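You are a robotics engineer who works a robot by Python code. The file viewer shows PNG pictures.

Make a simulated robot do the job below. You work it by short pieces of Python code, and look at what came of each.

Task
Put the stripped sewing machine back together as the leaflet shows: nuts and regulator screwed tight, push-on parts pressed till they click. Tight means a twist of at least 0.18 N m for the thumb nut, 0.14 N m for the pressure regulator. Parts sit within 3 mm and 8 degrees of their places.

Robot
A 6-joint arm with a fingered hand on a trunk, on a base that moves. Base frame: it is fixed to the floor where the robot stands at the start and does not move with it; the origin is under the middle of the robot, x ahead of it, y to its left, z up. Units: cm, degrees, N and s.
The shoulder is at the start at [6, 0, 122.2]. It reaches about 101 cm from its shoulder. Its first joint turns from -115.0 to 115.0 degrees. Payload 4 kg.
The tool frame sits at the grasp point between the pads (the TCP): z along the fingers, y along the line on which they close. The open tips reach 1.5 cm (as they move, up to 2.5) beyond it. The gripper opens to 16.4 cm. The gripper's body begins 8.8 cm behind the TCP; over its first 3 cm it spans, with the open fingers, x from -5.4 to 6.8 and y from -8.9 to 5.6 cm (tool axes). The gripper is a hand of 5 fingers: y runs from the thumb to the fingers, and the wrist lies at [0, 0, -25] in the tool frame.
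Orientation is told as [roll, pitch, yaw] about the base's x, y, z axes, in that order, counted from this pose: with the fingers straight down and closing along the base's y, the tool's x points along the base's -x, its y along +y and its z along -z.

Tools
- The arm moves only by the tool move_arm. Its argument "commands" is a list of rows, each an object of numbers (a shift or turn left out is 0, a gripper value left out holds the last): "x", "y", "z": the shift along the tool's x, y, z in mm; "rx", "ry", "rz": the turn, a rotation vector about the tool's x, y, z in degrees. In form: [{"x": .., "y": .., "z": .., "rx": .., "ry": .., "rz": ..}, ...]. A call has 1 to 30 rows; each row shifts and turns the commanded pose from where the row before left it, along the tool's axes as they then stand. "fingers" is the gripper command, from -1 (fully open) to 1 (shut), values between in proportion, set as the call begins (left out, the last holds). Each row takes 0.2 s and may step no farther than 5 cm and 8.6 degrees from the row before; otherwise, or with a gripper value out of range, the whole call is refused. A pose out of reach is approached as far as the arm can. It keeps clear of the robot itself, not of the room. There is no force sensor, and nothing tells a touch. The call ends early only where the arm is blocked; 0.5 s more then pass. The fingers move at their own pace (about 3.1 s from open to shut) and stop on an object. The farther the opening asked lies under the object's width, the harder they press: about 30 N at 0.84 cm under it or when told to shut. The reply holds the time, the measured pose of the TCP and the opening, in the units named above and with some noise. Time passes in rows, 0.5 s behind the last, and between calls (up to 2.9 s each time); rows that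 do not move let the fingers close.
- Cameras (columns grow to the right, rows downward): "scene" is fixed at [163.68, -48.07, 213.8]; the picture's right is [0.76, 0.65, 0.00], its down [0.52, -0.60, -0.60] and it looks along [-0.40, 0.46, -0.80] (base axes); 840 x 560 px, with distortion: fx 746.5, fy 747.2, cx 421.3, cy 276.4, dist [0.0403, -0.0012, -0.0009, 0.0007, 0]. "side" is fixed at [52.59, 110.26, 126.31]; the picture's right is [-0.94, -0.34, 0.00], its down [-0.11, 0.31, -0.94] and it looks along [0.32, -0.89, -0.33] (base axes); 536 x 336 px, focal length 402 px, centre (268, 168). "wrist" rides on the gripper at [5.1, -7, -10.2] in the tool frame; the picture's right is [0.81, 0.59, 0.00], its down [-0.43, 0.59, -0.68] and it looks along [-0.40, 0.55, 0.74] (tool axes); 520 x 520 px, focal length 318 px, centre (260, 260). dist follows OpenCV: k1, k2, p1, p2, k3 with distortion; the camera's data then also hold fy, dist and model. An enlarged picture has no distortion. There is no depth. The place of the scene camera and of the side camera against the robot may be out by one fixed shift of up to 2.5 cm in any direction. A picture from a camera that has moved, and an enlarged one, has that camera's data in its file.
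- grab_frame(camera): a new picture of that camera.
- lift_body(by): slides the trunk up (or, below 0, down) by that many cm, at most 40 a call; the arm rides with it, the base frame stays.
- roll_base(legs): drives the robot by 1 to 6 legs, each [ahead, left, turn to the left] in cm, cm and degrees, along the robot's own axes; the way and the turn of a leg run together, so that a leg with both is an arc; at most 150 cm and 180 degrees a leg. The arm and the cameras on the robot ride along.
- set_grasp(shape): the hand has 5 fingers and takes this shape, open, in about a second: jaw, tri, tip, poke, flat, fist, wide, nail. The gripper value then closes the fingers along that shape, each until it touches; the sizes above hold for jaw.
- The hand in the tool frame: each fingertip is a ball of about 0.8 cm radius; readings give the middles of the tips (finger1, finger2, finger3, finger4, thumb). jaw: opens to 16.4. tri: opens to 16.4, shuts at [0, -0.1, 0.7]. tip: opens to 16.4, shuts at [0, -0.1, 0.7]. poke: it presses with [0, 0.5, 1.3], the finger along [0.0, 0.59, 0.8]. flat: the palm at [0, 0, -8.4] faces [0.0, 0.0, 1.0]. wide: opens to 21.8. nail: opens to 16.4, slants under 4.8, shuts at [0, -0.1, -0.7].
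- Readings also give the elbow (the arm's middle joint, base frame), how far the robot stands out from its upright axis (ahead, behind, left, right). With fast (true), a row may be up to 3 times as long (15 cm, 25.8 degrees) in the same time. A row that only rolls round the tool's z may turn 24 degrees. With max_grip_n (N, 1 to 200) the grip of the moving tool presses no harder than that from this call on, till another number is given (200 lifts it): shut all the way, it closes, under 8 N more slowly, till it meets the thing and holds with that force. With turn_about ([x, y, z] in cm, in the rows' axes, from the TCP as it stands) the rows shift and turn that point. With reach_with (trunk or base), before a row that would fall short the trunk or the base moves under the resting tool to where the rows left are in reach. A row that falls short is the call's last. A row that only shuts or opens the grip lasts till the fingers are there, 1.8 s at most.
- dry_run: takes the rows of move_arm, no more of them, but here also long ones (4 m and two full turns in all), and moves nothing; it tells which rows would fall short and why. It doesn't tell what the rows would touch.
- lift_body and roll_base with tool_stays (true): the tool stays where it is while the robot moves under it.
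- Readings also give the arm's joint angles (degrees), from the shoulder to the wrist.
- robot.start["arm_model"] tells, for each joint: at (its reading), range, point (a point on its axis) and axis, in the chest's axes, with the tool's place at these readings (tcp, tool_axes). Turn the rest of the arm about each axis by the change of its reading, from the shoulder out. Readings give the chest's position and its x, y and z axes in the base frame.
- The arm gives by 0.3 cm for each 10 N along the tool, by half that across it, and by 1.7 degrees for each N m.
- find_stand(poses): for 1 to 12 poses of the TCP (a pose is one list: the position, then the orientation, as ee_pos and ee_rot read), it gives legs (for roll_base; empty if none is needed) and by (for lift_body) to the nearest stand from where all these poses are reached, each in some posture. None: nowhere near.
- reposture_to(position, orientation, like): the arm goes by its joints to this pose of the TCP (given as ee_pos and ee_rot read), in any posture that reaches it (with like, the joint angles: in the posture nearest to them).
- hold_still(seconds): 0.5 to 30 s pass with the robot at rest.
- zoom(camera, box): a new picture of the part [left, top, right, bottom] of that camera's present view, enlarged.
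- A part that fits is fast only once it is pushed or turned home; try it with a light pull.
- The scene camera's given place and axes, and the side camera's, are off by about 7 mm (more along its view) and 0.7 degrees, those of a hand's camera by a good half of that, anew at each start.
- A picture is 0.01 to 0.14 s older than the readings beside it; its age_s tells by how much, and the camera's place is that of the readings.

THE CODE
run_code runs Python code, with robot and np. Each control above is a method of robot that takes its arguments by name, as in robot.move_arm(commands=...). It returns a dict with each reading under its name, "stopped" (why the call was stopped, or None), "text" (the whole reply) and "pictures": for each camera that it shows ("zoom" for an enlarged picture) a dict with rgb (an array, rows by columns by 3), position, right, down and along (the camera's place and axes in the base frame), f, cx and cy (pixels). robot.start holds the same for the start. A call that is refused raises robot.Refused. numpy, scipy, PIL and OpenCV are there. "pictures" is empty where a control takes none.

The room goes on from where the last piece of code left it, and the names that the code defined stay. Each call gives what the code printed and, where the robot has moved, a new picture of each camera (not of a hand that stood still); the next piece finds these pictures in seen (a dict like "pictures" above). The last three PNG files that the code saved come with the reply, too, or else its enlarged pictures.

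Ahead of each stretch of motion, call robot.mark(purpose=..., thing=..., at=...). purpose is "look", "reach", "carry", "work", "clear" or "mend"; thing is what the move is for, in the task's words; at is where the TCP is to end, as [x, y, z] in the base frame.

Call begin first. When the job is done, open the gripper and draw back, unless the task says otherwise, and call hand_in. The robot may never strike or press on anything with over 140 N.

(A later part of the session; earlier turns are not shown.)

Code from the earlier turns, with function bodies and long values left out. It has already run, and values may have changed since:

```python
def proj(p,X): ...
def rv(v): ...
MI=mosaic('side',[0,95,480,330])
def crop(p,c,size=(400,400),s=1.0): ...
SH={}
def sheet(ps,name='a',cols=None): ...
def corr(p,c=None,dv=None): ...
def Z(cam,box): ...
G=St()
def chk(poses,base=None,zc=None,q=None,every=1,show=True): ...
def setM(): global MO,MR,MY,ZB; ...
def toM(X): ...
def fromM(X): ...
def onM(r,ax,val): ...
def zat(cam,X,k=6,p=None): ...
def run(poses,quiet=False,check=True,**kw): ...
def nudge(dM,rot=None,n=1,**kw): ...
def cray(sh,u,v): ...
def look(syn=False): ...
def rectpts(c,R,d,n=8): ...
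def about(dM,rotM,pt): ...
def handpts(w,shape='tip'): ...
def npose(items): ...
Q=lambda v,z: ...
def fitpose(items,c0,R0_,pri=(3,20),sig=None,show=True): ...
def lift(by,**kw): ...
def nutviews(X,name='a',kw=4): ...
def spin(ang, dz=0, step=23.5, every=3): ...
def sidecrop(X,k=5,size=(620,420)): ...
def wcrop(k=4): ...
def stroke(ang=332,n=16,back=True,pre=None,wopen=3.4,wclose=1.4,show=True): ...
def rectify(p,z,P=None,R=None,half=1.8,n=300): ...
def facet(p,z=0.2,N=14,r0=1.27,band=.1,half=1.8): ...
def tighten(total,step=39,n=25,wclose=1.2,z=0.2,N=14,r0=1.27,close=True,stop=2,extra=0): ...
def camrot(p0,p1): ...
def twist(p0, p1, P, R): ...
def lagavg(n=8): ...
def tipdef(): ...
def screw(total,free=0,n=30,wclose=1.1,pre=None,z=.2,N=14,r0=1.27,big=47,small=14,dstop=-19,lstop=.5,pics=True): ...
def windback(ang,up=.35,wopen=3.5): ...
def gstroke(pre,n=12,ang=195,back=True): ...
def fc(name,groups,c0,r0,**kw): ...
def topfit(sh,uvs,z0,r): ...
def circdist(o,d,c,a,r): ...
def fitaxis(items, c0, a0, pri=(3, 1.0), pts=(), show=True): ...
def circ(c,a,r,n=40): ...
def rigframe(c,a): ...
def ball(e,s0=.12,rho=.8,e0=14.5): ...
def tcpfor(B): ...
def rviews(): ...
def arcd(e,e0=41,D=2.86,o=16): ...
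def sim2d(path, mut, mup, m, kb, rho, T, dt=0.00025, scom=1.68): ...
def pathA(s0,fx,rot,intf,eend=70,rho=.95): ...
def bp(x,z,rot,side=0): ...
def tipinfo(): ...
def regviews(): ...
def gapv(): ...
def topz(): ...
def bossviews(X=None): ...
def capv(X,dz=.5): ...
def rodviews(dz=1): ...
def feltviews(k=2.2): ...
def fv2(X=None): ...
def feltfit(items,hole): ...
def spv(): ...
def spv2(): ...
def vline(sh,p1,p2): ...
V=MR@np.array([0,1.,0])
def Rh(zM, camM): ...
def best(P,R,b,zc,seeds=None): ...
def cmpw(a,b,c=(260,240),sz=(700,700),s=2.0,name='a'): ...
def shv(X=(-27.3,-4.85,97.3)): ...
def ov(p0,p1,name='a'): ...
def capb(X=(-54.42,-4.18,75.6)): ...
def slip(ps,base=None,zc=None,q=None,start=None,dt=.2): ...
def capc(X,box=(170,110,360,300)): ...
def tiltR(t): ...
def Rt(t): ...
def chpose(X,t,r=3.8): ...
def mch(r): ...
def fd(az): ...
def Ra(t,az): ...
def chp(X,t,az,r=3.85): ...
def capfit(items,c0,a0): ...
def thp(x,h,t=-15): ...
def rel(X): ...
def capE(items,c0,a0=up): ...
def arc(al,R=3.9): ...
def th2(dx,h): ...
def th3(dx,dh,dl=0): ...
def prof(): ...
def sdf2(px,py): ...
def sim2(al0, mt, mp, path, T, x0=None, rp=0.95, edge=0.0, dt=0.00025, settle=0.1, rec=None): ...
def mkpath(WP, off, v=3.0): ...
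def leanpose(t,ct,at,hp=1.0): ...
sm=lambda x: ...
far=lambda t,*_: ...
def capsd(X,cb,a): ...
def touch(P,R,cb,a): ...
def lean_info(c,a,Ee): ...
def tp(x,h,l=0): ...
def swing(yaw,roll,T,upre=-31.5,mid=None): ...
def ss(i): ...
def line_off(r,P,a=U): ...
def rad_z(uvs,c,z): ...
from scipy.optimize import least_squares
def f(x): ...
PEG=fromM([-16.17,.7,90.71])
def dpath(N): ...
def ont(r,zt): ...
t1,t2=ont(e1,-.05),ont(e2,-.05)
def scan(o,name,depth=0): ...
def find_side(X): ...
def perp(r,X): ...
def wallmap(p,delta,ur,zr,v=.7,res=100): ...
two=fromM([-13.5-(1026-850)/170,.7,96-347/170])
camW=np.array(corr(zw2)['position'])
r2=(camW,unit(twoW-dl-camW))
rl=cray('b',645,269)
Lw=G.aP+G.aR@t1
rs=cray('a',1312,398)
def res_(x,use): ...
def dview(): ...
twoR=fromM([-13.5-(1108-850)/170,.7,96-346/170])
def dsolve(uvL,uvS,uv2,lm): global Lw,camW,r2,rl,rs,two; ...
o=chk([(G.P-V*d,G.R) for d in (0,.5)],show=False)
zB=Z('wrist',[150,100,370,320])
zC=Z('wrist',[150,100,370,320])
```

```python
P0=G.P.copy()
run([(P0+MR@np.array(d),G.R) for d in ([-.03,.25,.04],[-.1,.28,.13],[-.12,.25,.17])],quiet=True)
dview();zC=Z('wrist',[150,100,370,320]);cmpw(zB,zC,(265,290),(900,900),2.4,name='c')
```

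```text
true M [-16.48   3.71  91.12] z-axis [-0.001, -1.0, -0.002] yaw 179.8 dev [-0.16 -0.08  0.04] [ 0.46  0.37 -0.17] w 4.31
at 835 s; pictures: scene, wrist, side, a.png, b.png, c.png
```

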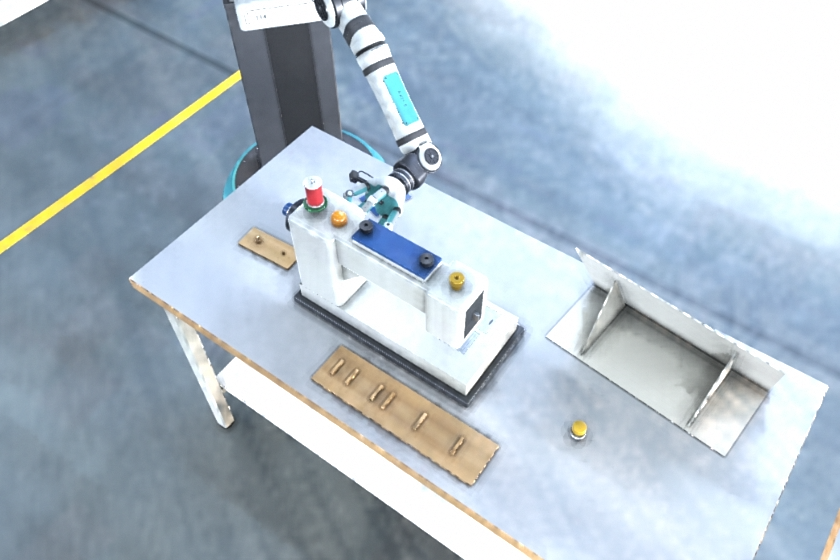

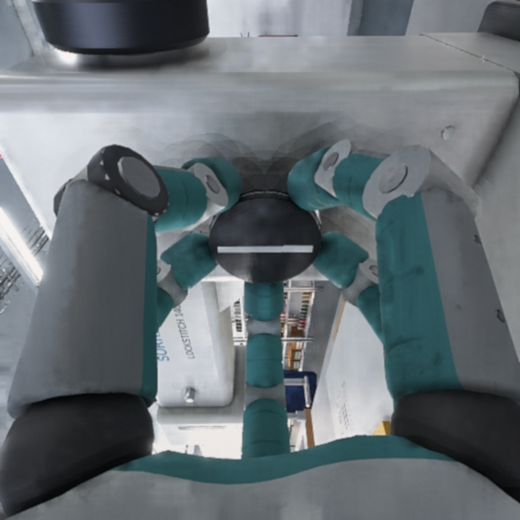

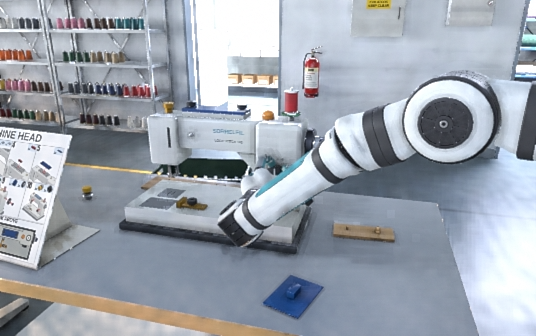

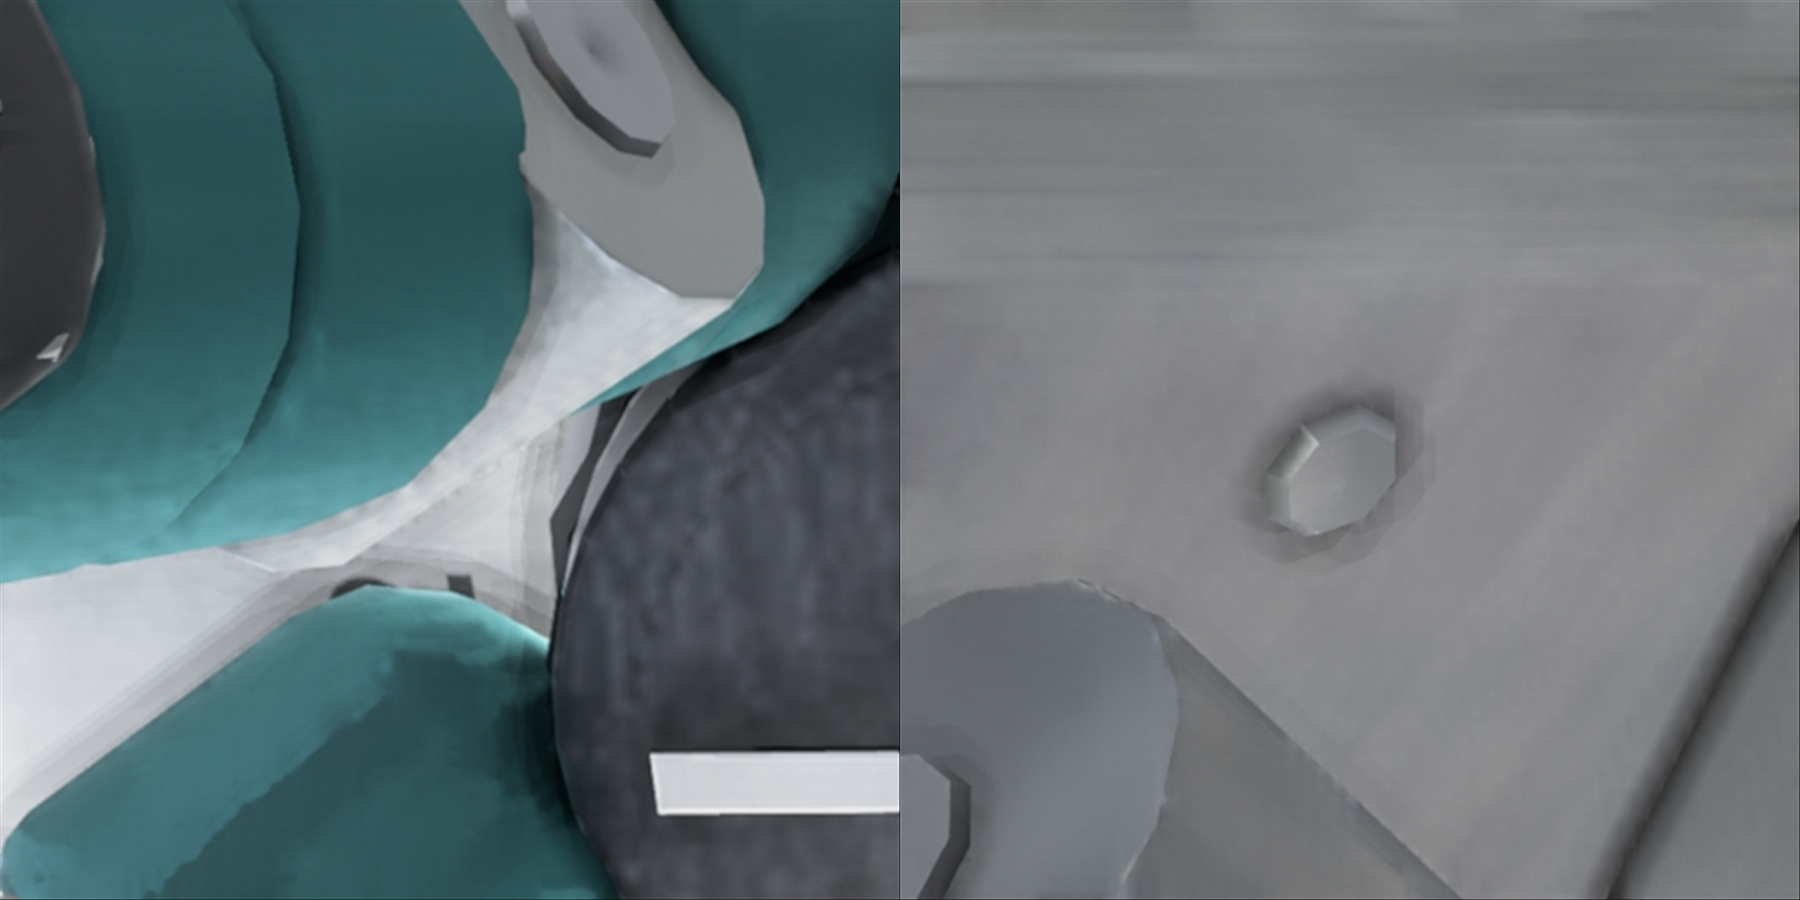

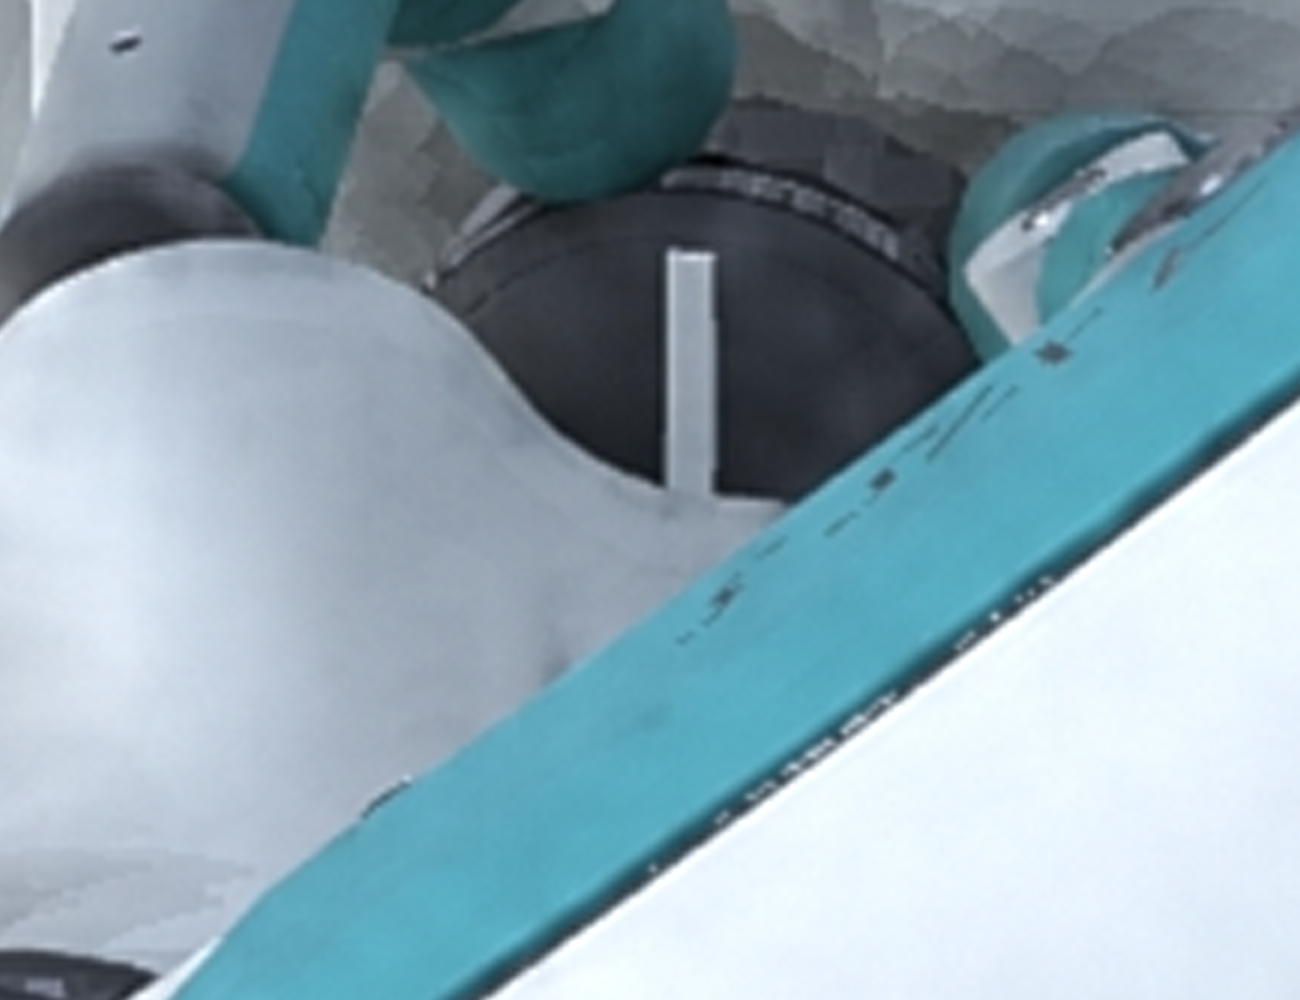

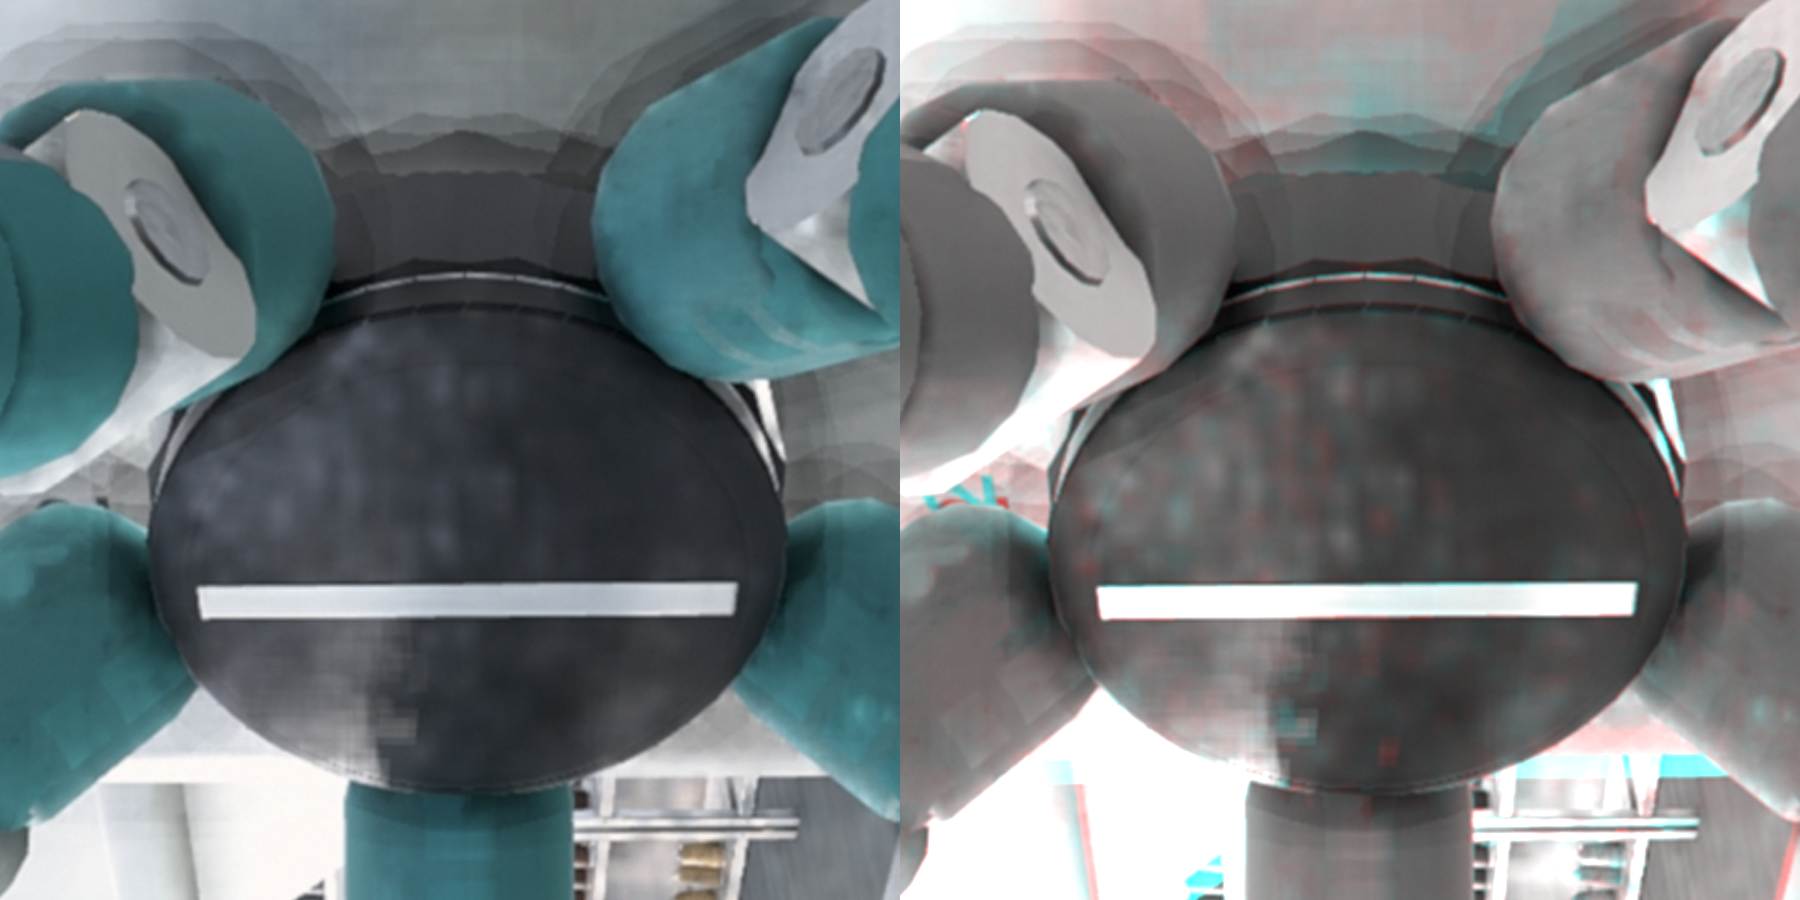

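```python
dsolve((691,252),(1333,472),(470,576),twoR)
P0=G.P.copy();o_=MR@np.array([.04,0,-.05])
run([(P0-V*d+o_,G.R) for d in (.1,.35,.65,.95,1.25,1.5,1.68,1.68)],fingers=1,max_grip_n=25)
dview();zD=Z('wrist',[150,100,370,320]);cmpw(zC,zD,(265,290),(900,900),2.4,name='c');s_press=SH['b'][0][0]
```

```text
L2 [ 0.18 -0.24 -0.27] [0.   0.01 0.01] cost 0.0 to peg [ 0.03 -0.73 -0.07]
S2 [ 0.16 -0.16 -0.3 ] [ 0.12 -0.21 -0.06] cost 0.5 to peg [ 0.05 -0.8  -0.05]
LS2 [ 0.19 -0.17 -0.24] [ 0.28 -0.13 -0.1 ] cost 0.9 to peg [ 0.04 -0.78 -0.07]
t 837.0 pos [82.87 23.15 91.11] rot [-90.4, -53.9, 5.5] w 4.39 err [0.02 0.71 0.08] [ 0.08  0.34 -0.13] q [-20.3, 83.2, 0.0, 47.2, -103.5, 74.8, 6.4] stop None
  true M [-16.36   2.73  90.96] z-axis [-0.001, -1.0, 0.004] yaw -179.8 dev [-0.08  0.61 -0.07] [ 0.14  0.23 -0.17] w 4.39
at 837 s; pictures: scene, wrist, side, a.png, b.png, c.png
```

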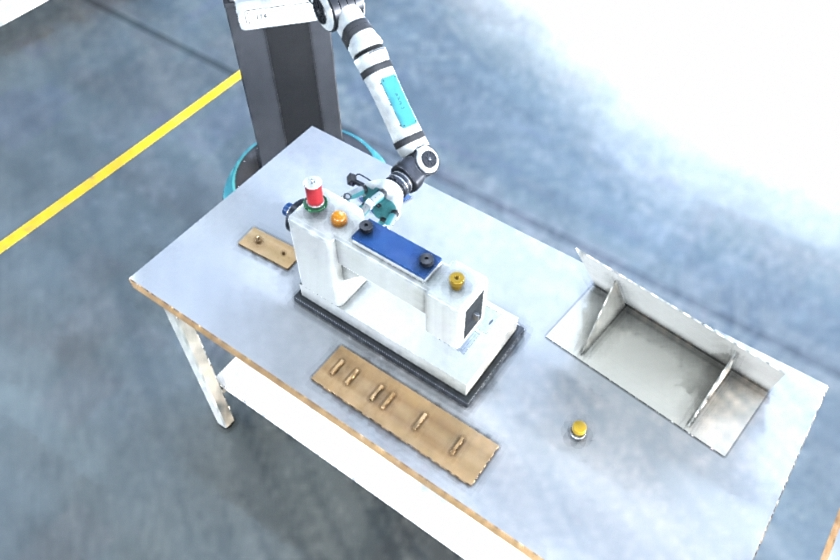

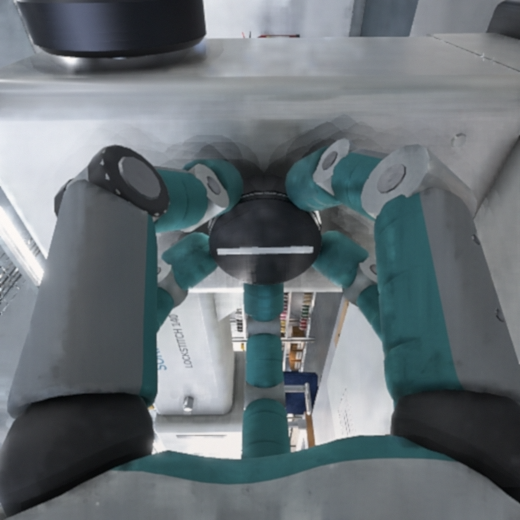

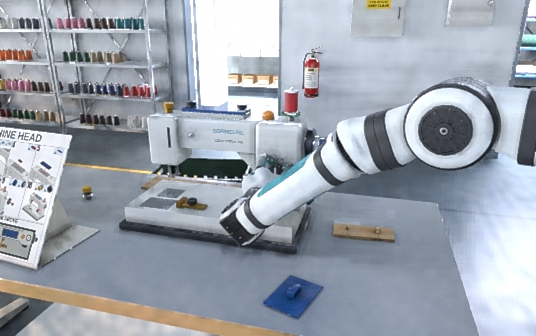

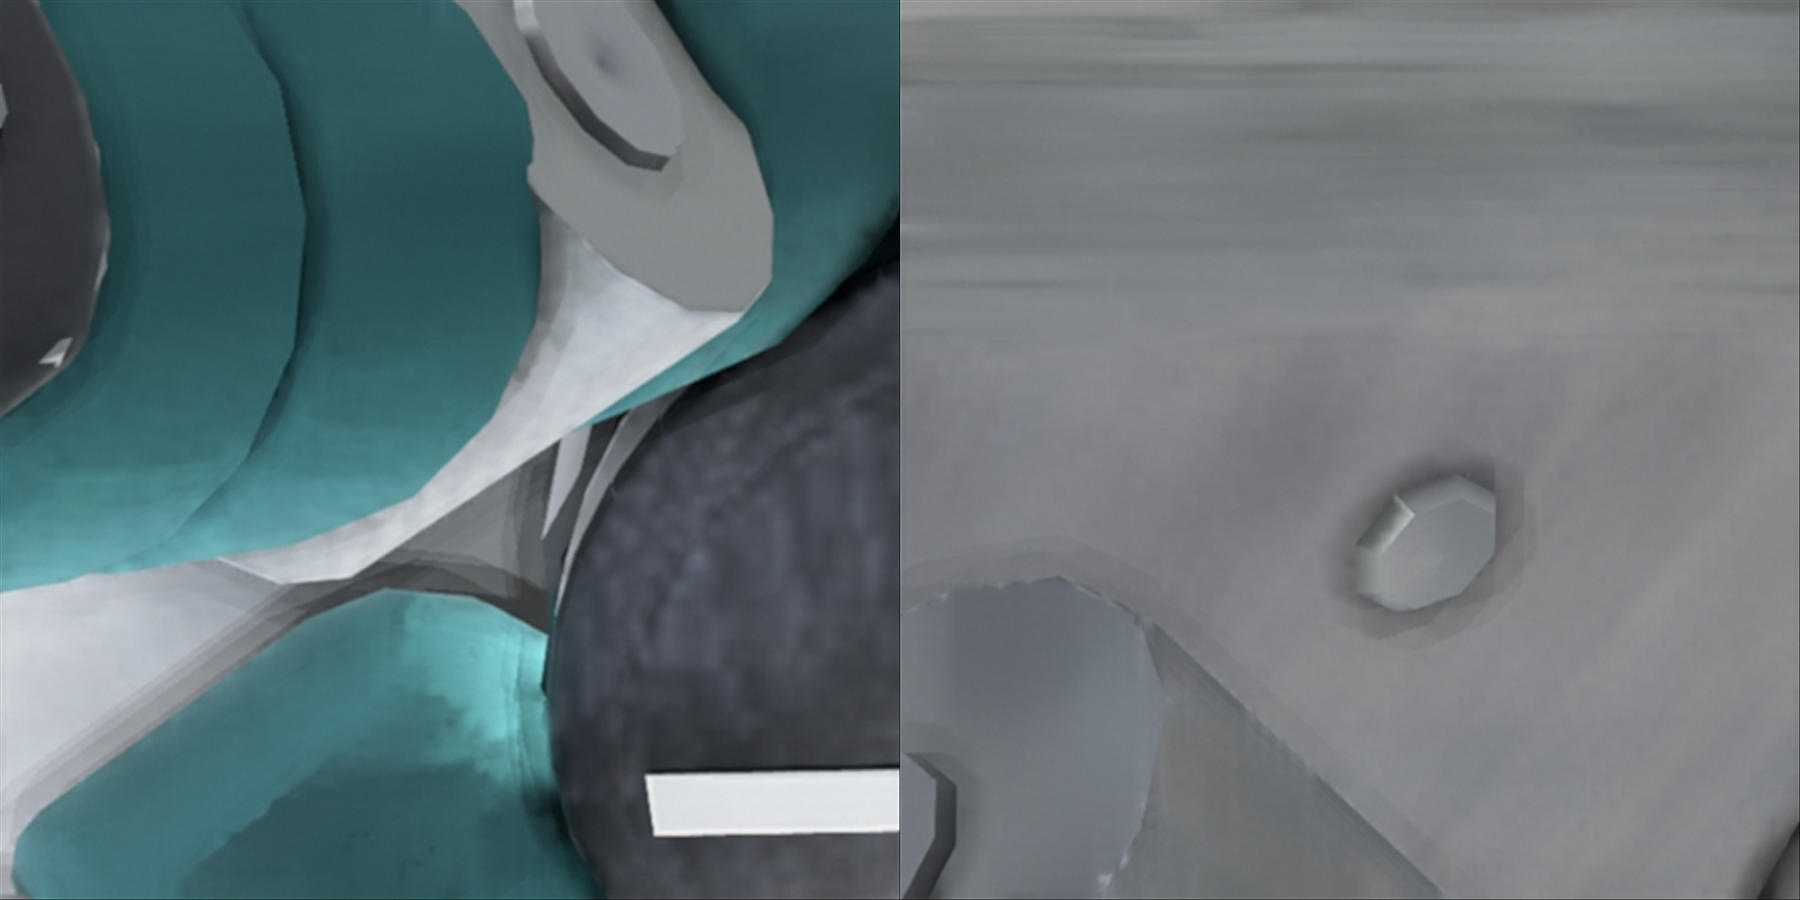

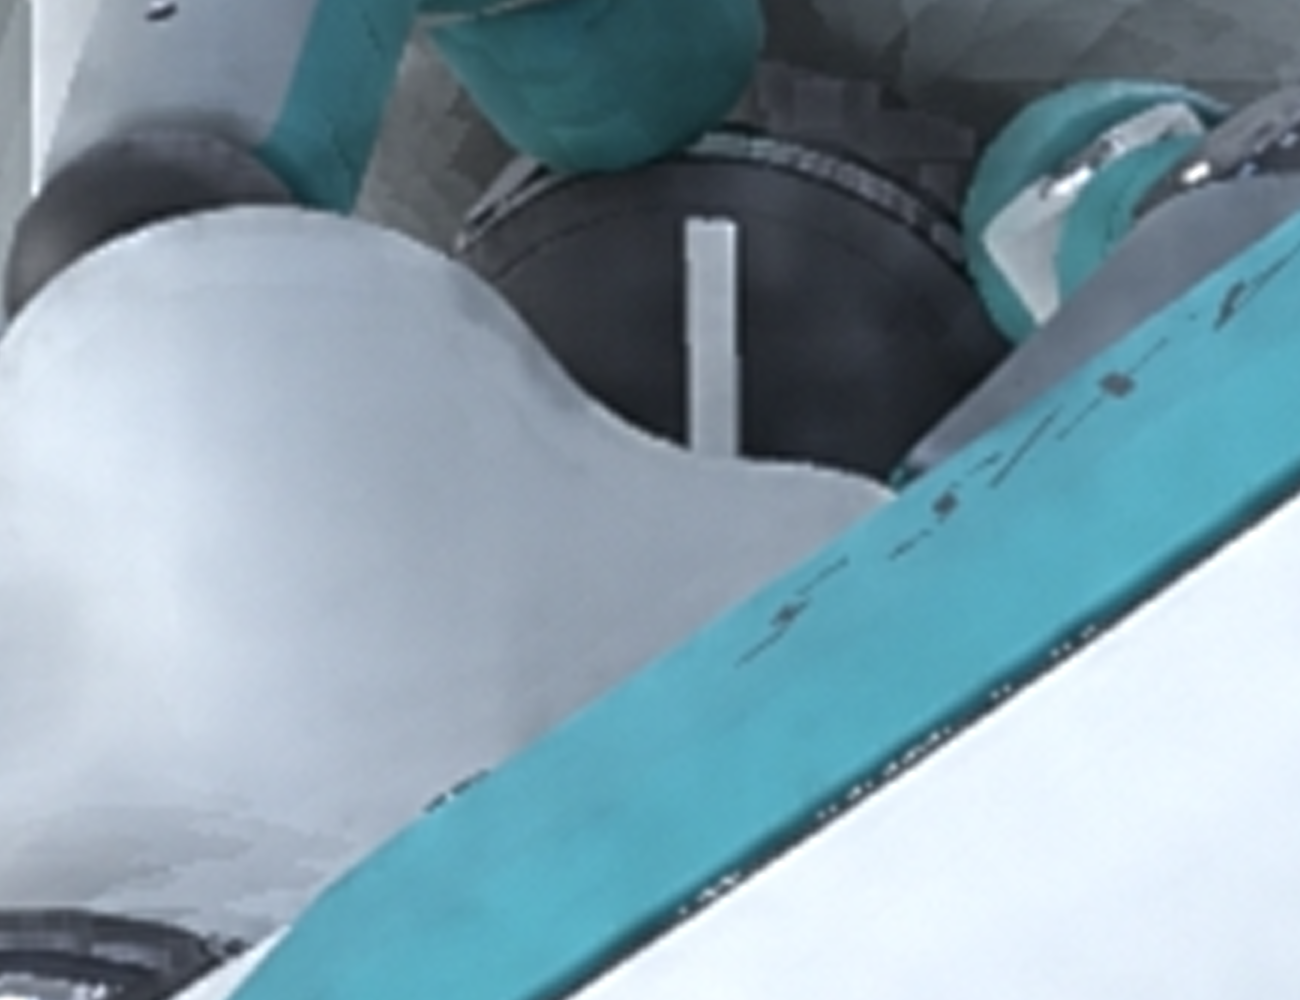

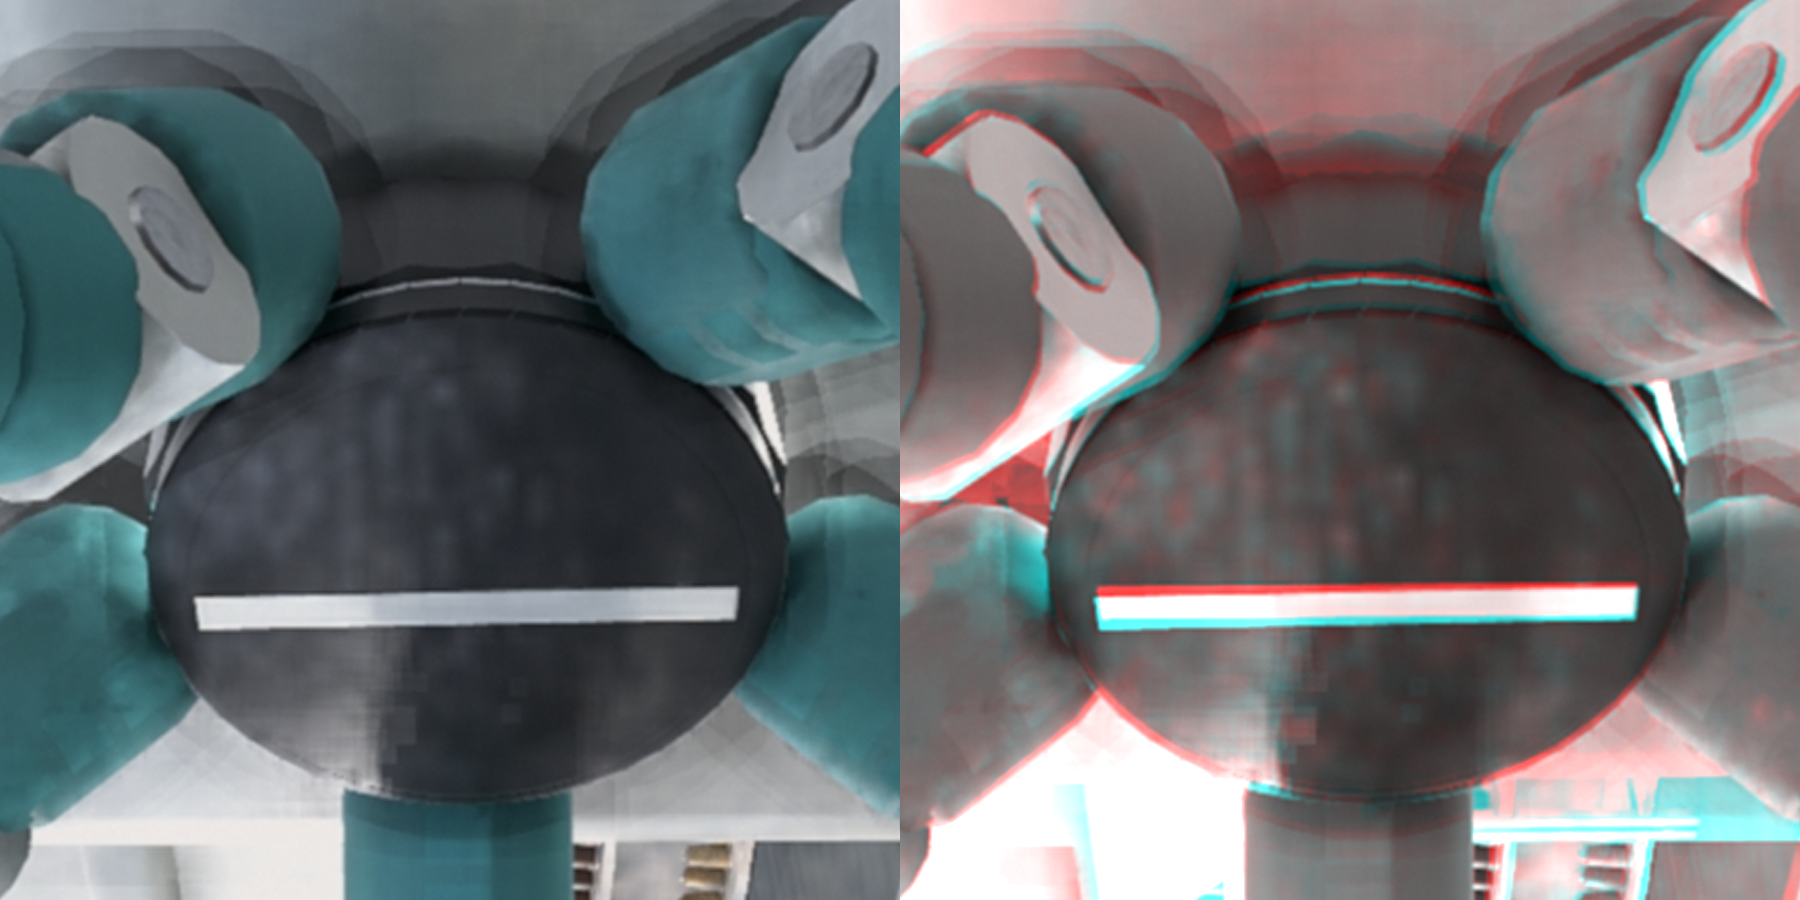

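```python
run([(P0-V*1.92+o_,G.R)]*2,quiet=True)
look();X=fromM([-16.17,3,91.7]);s_p2=crop(zat('side',X,6),X,(1300,1000),6)
run([(P0-V*d+o_,G.R) for d in (1.5,1.1,.98)],max_grip_n=5,fingers=1,quiet=True)
run([(P0-V*d+o_,G.R) for d in (.8,.6,.45)])
look();s_pull=crop(zat('side',X,6),X,(1300,1000),6)
ov(s_press,s_p2,'a');ov(s_p2,s_pull,'b');zE=Z('wrist',[150,100,370,320]);cmpw(zD,zE,(265,290),(900,900),2.4,name='c')
```

```text
true M [-16.32   2.7   90.95] z-axis [-0.002, -1.0, 0.004] yaw -179.8 dev [-0.04  0.82 -0.08] [ 0.11  0.22 -0.23] w 4.43
t 839.6 pos [82.71 23.37 91.06] rot [-90.1, -53.9, 5.1] w 4.49 err [-0.02 -0.3   0.03] [ 0.26  0.35 -0.29] q [-20.7, 82.4, 0.0, 48.6, -103.3, 75.2, 6.8] stop None
  true M [-16.4    2.88  90.99] z-axis [-0.001, -1.0, -0.001] yaw 179.9 dev [-0.12 -0.46 -0.04] [ 0.39  0.31 -0.17] w 4.49
at 840 s; pictures: scene, wrist, side, a.png, b.png, c.png
```

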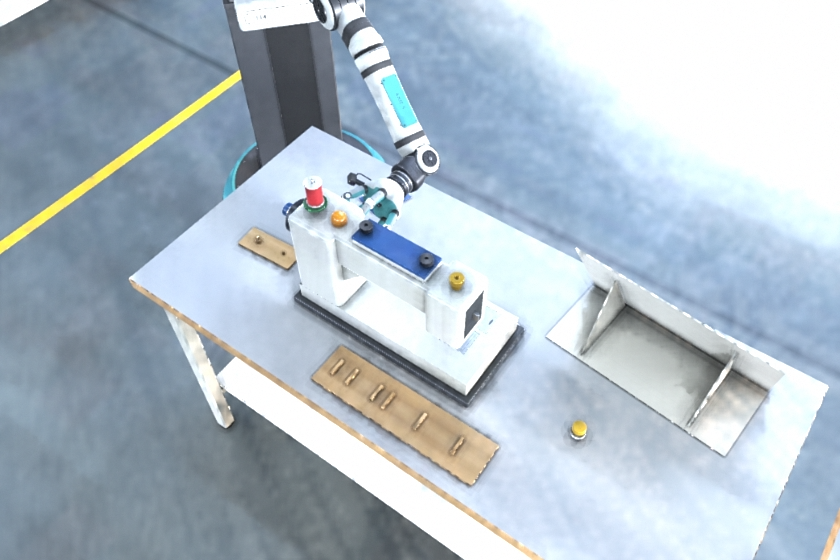

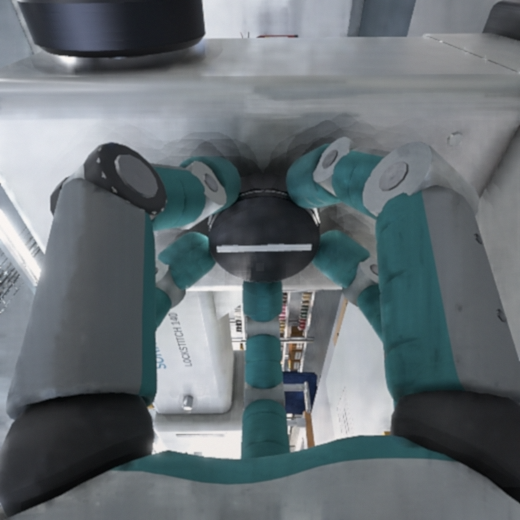

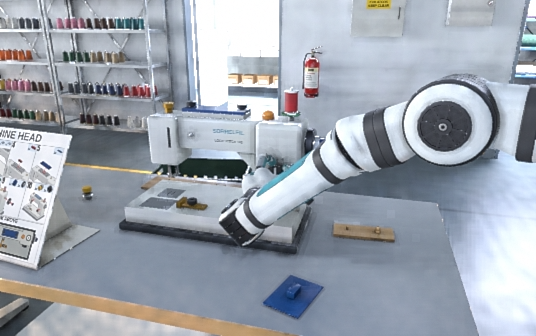

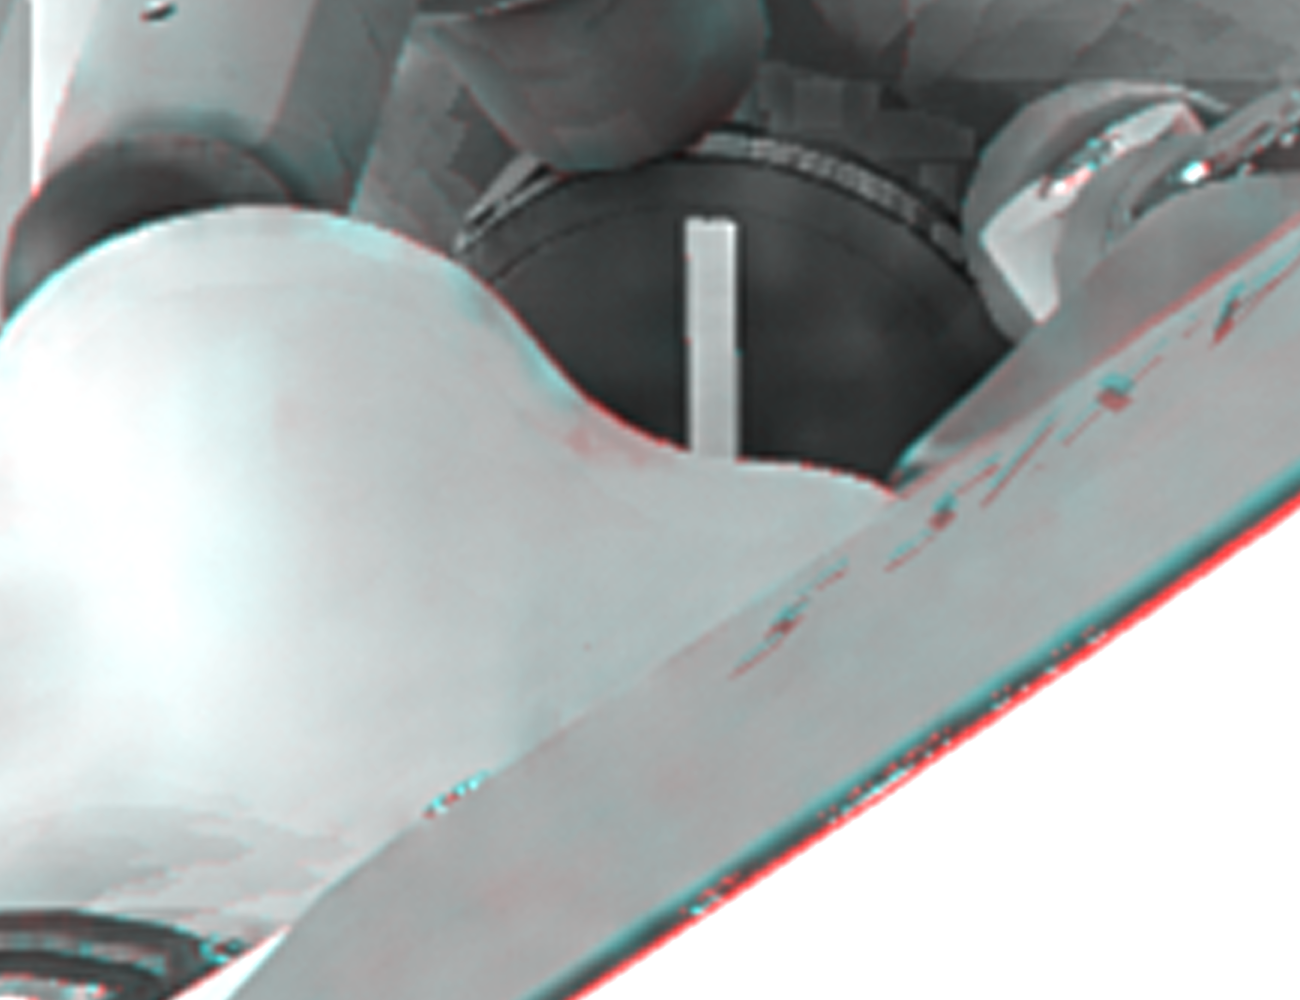

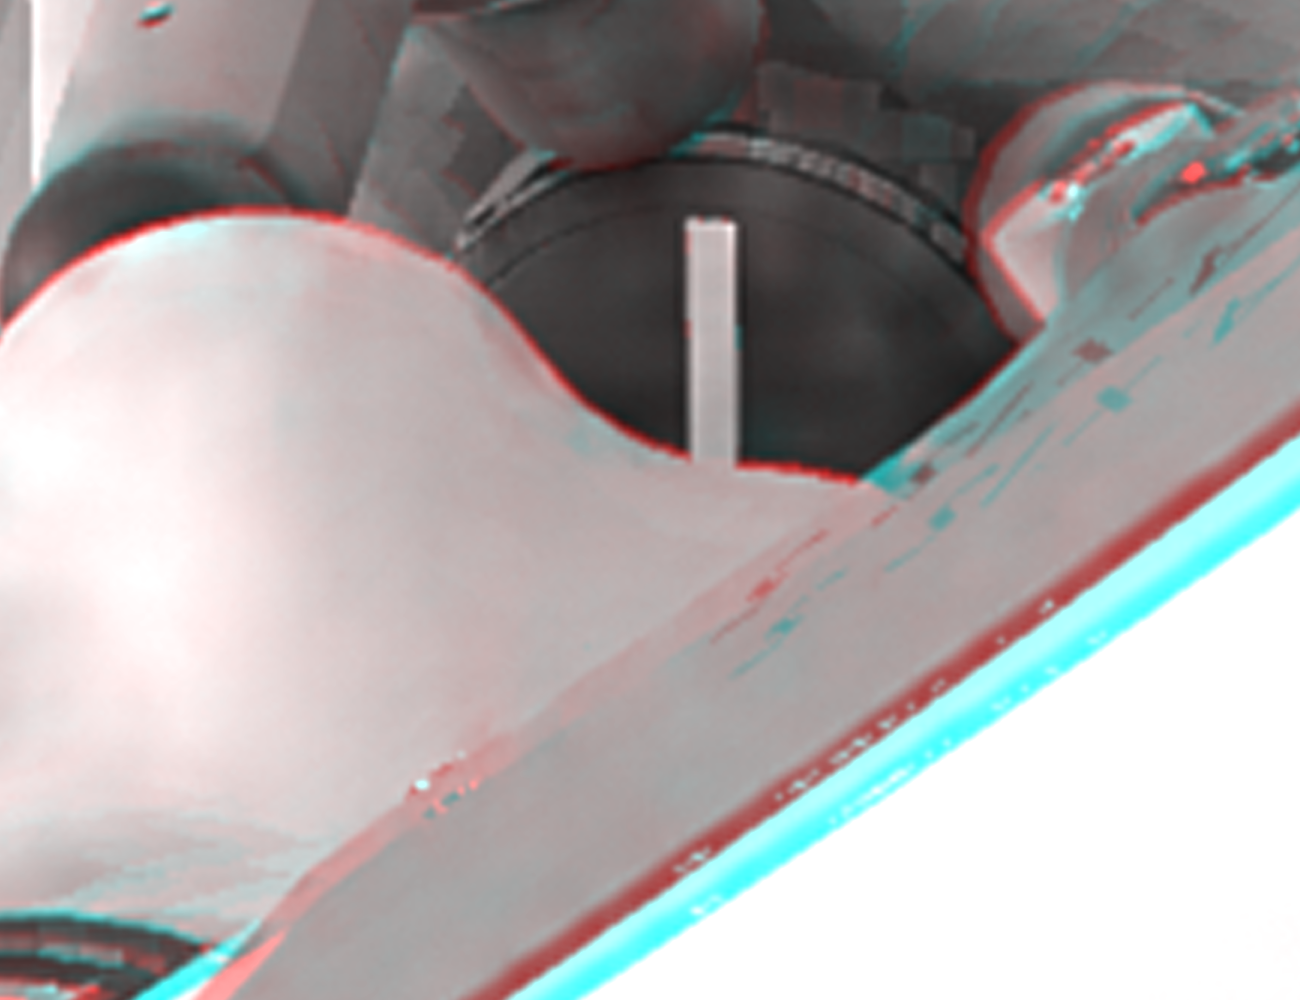

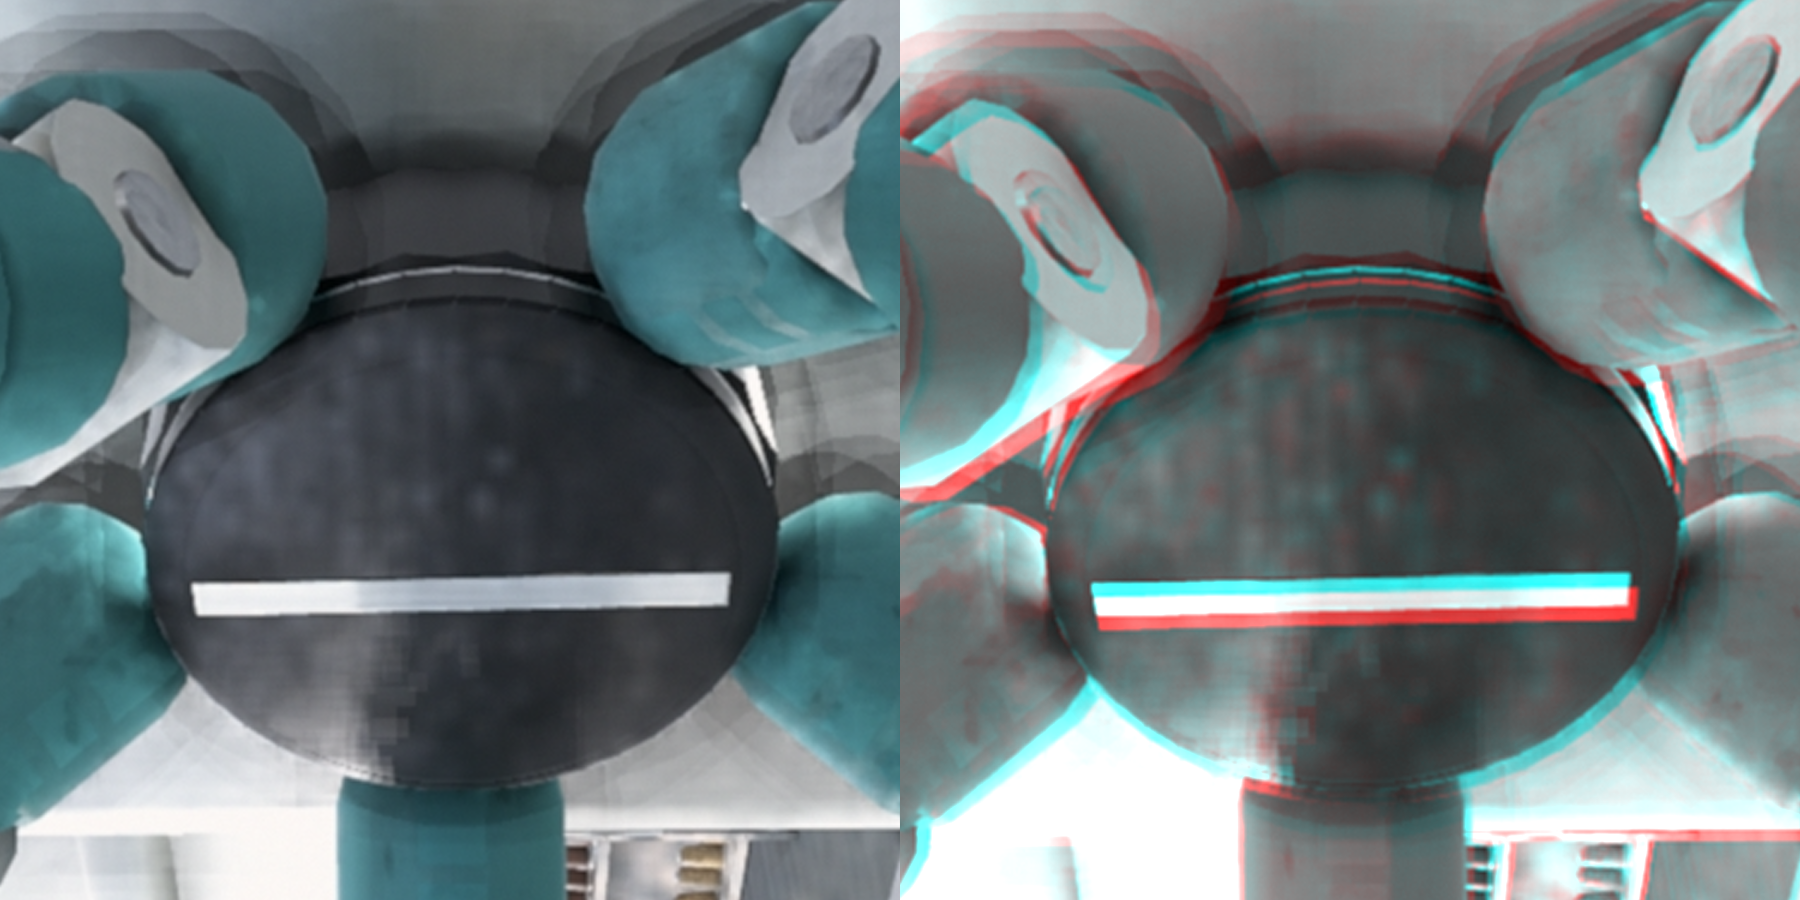

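```python
X=fromM([44.18,-3.6,76.6]);sheet([crop(zat('scene',X,6),X,(900,900),5),crop(zat('side',X,6),X,(900,900),8)],'a',2)
X=fromM([19.3,-4.7,96]);X2=fromM([-25.9,26.05,75.5])
sheet([crop(zat('scene',X,6),X,(900,1000),3),crop(zat('scene',X,6),X,(900,1000),12)],'b',2)
sheet([crop(zat('scene',X2,6),X2,(900,800),2),crop(zat('side',X2,6),X2,(900,800),2.2)],'c',2)
```

```text
at 840 s; pictures: a.png, b.png, c.png
```

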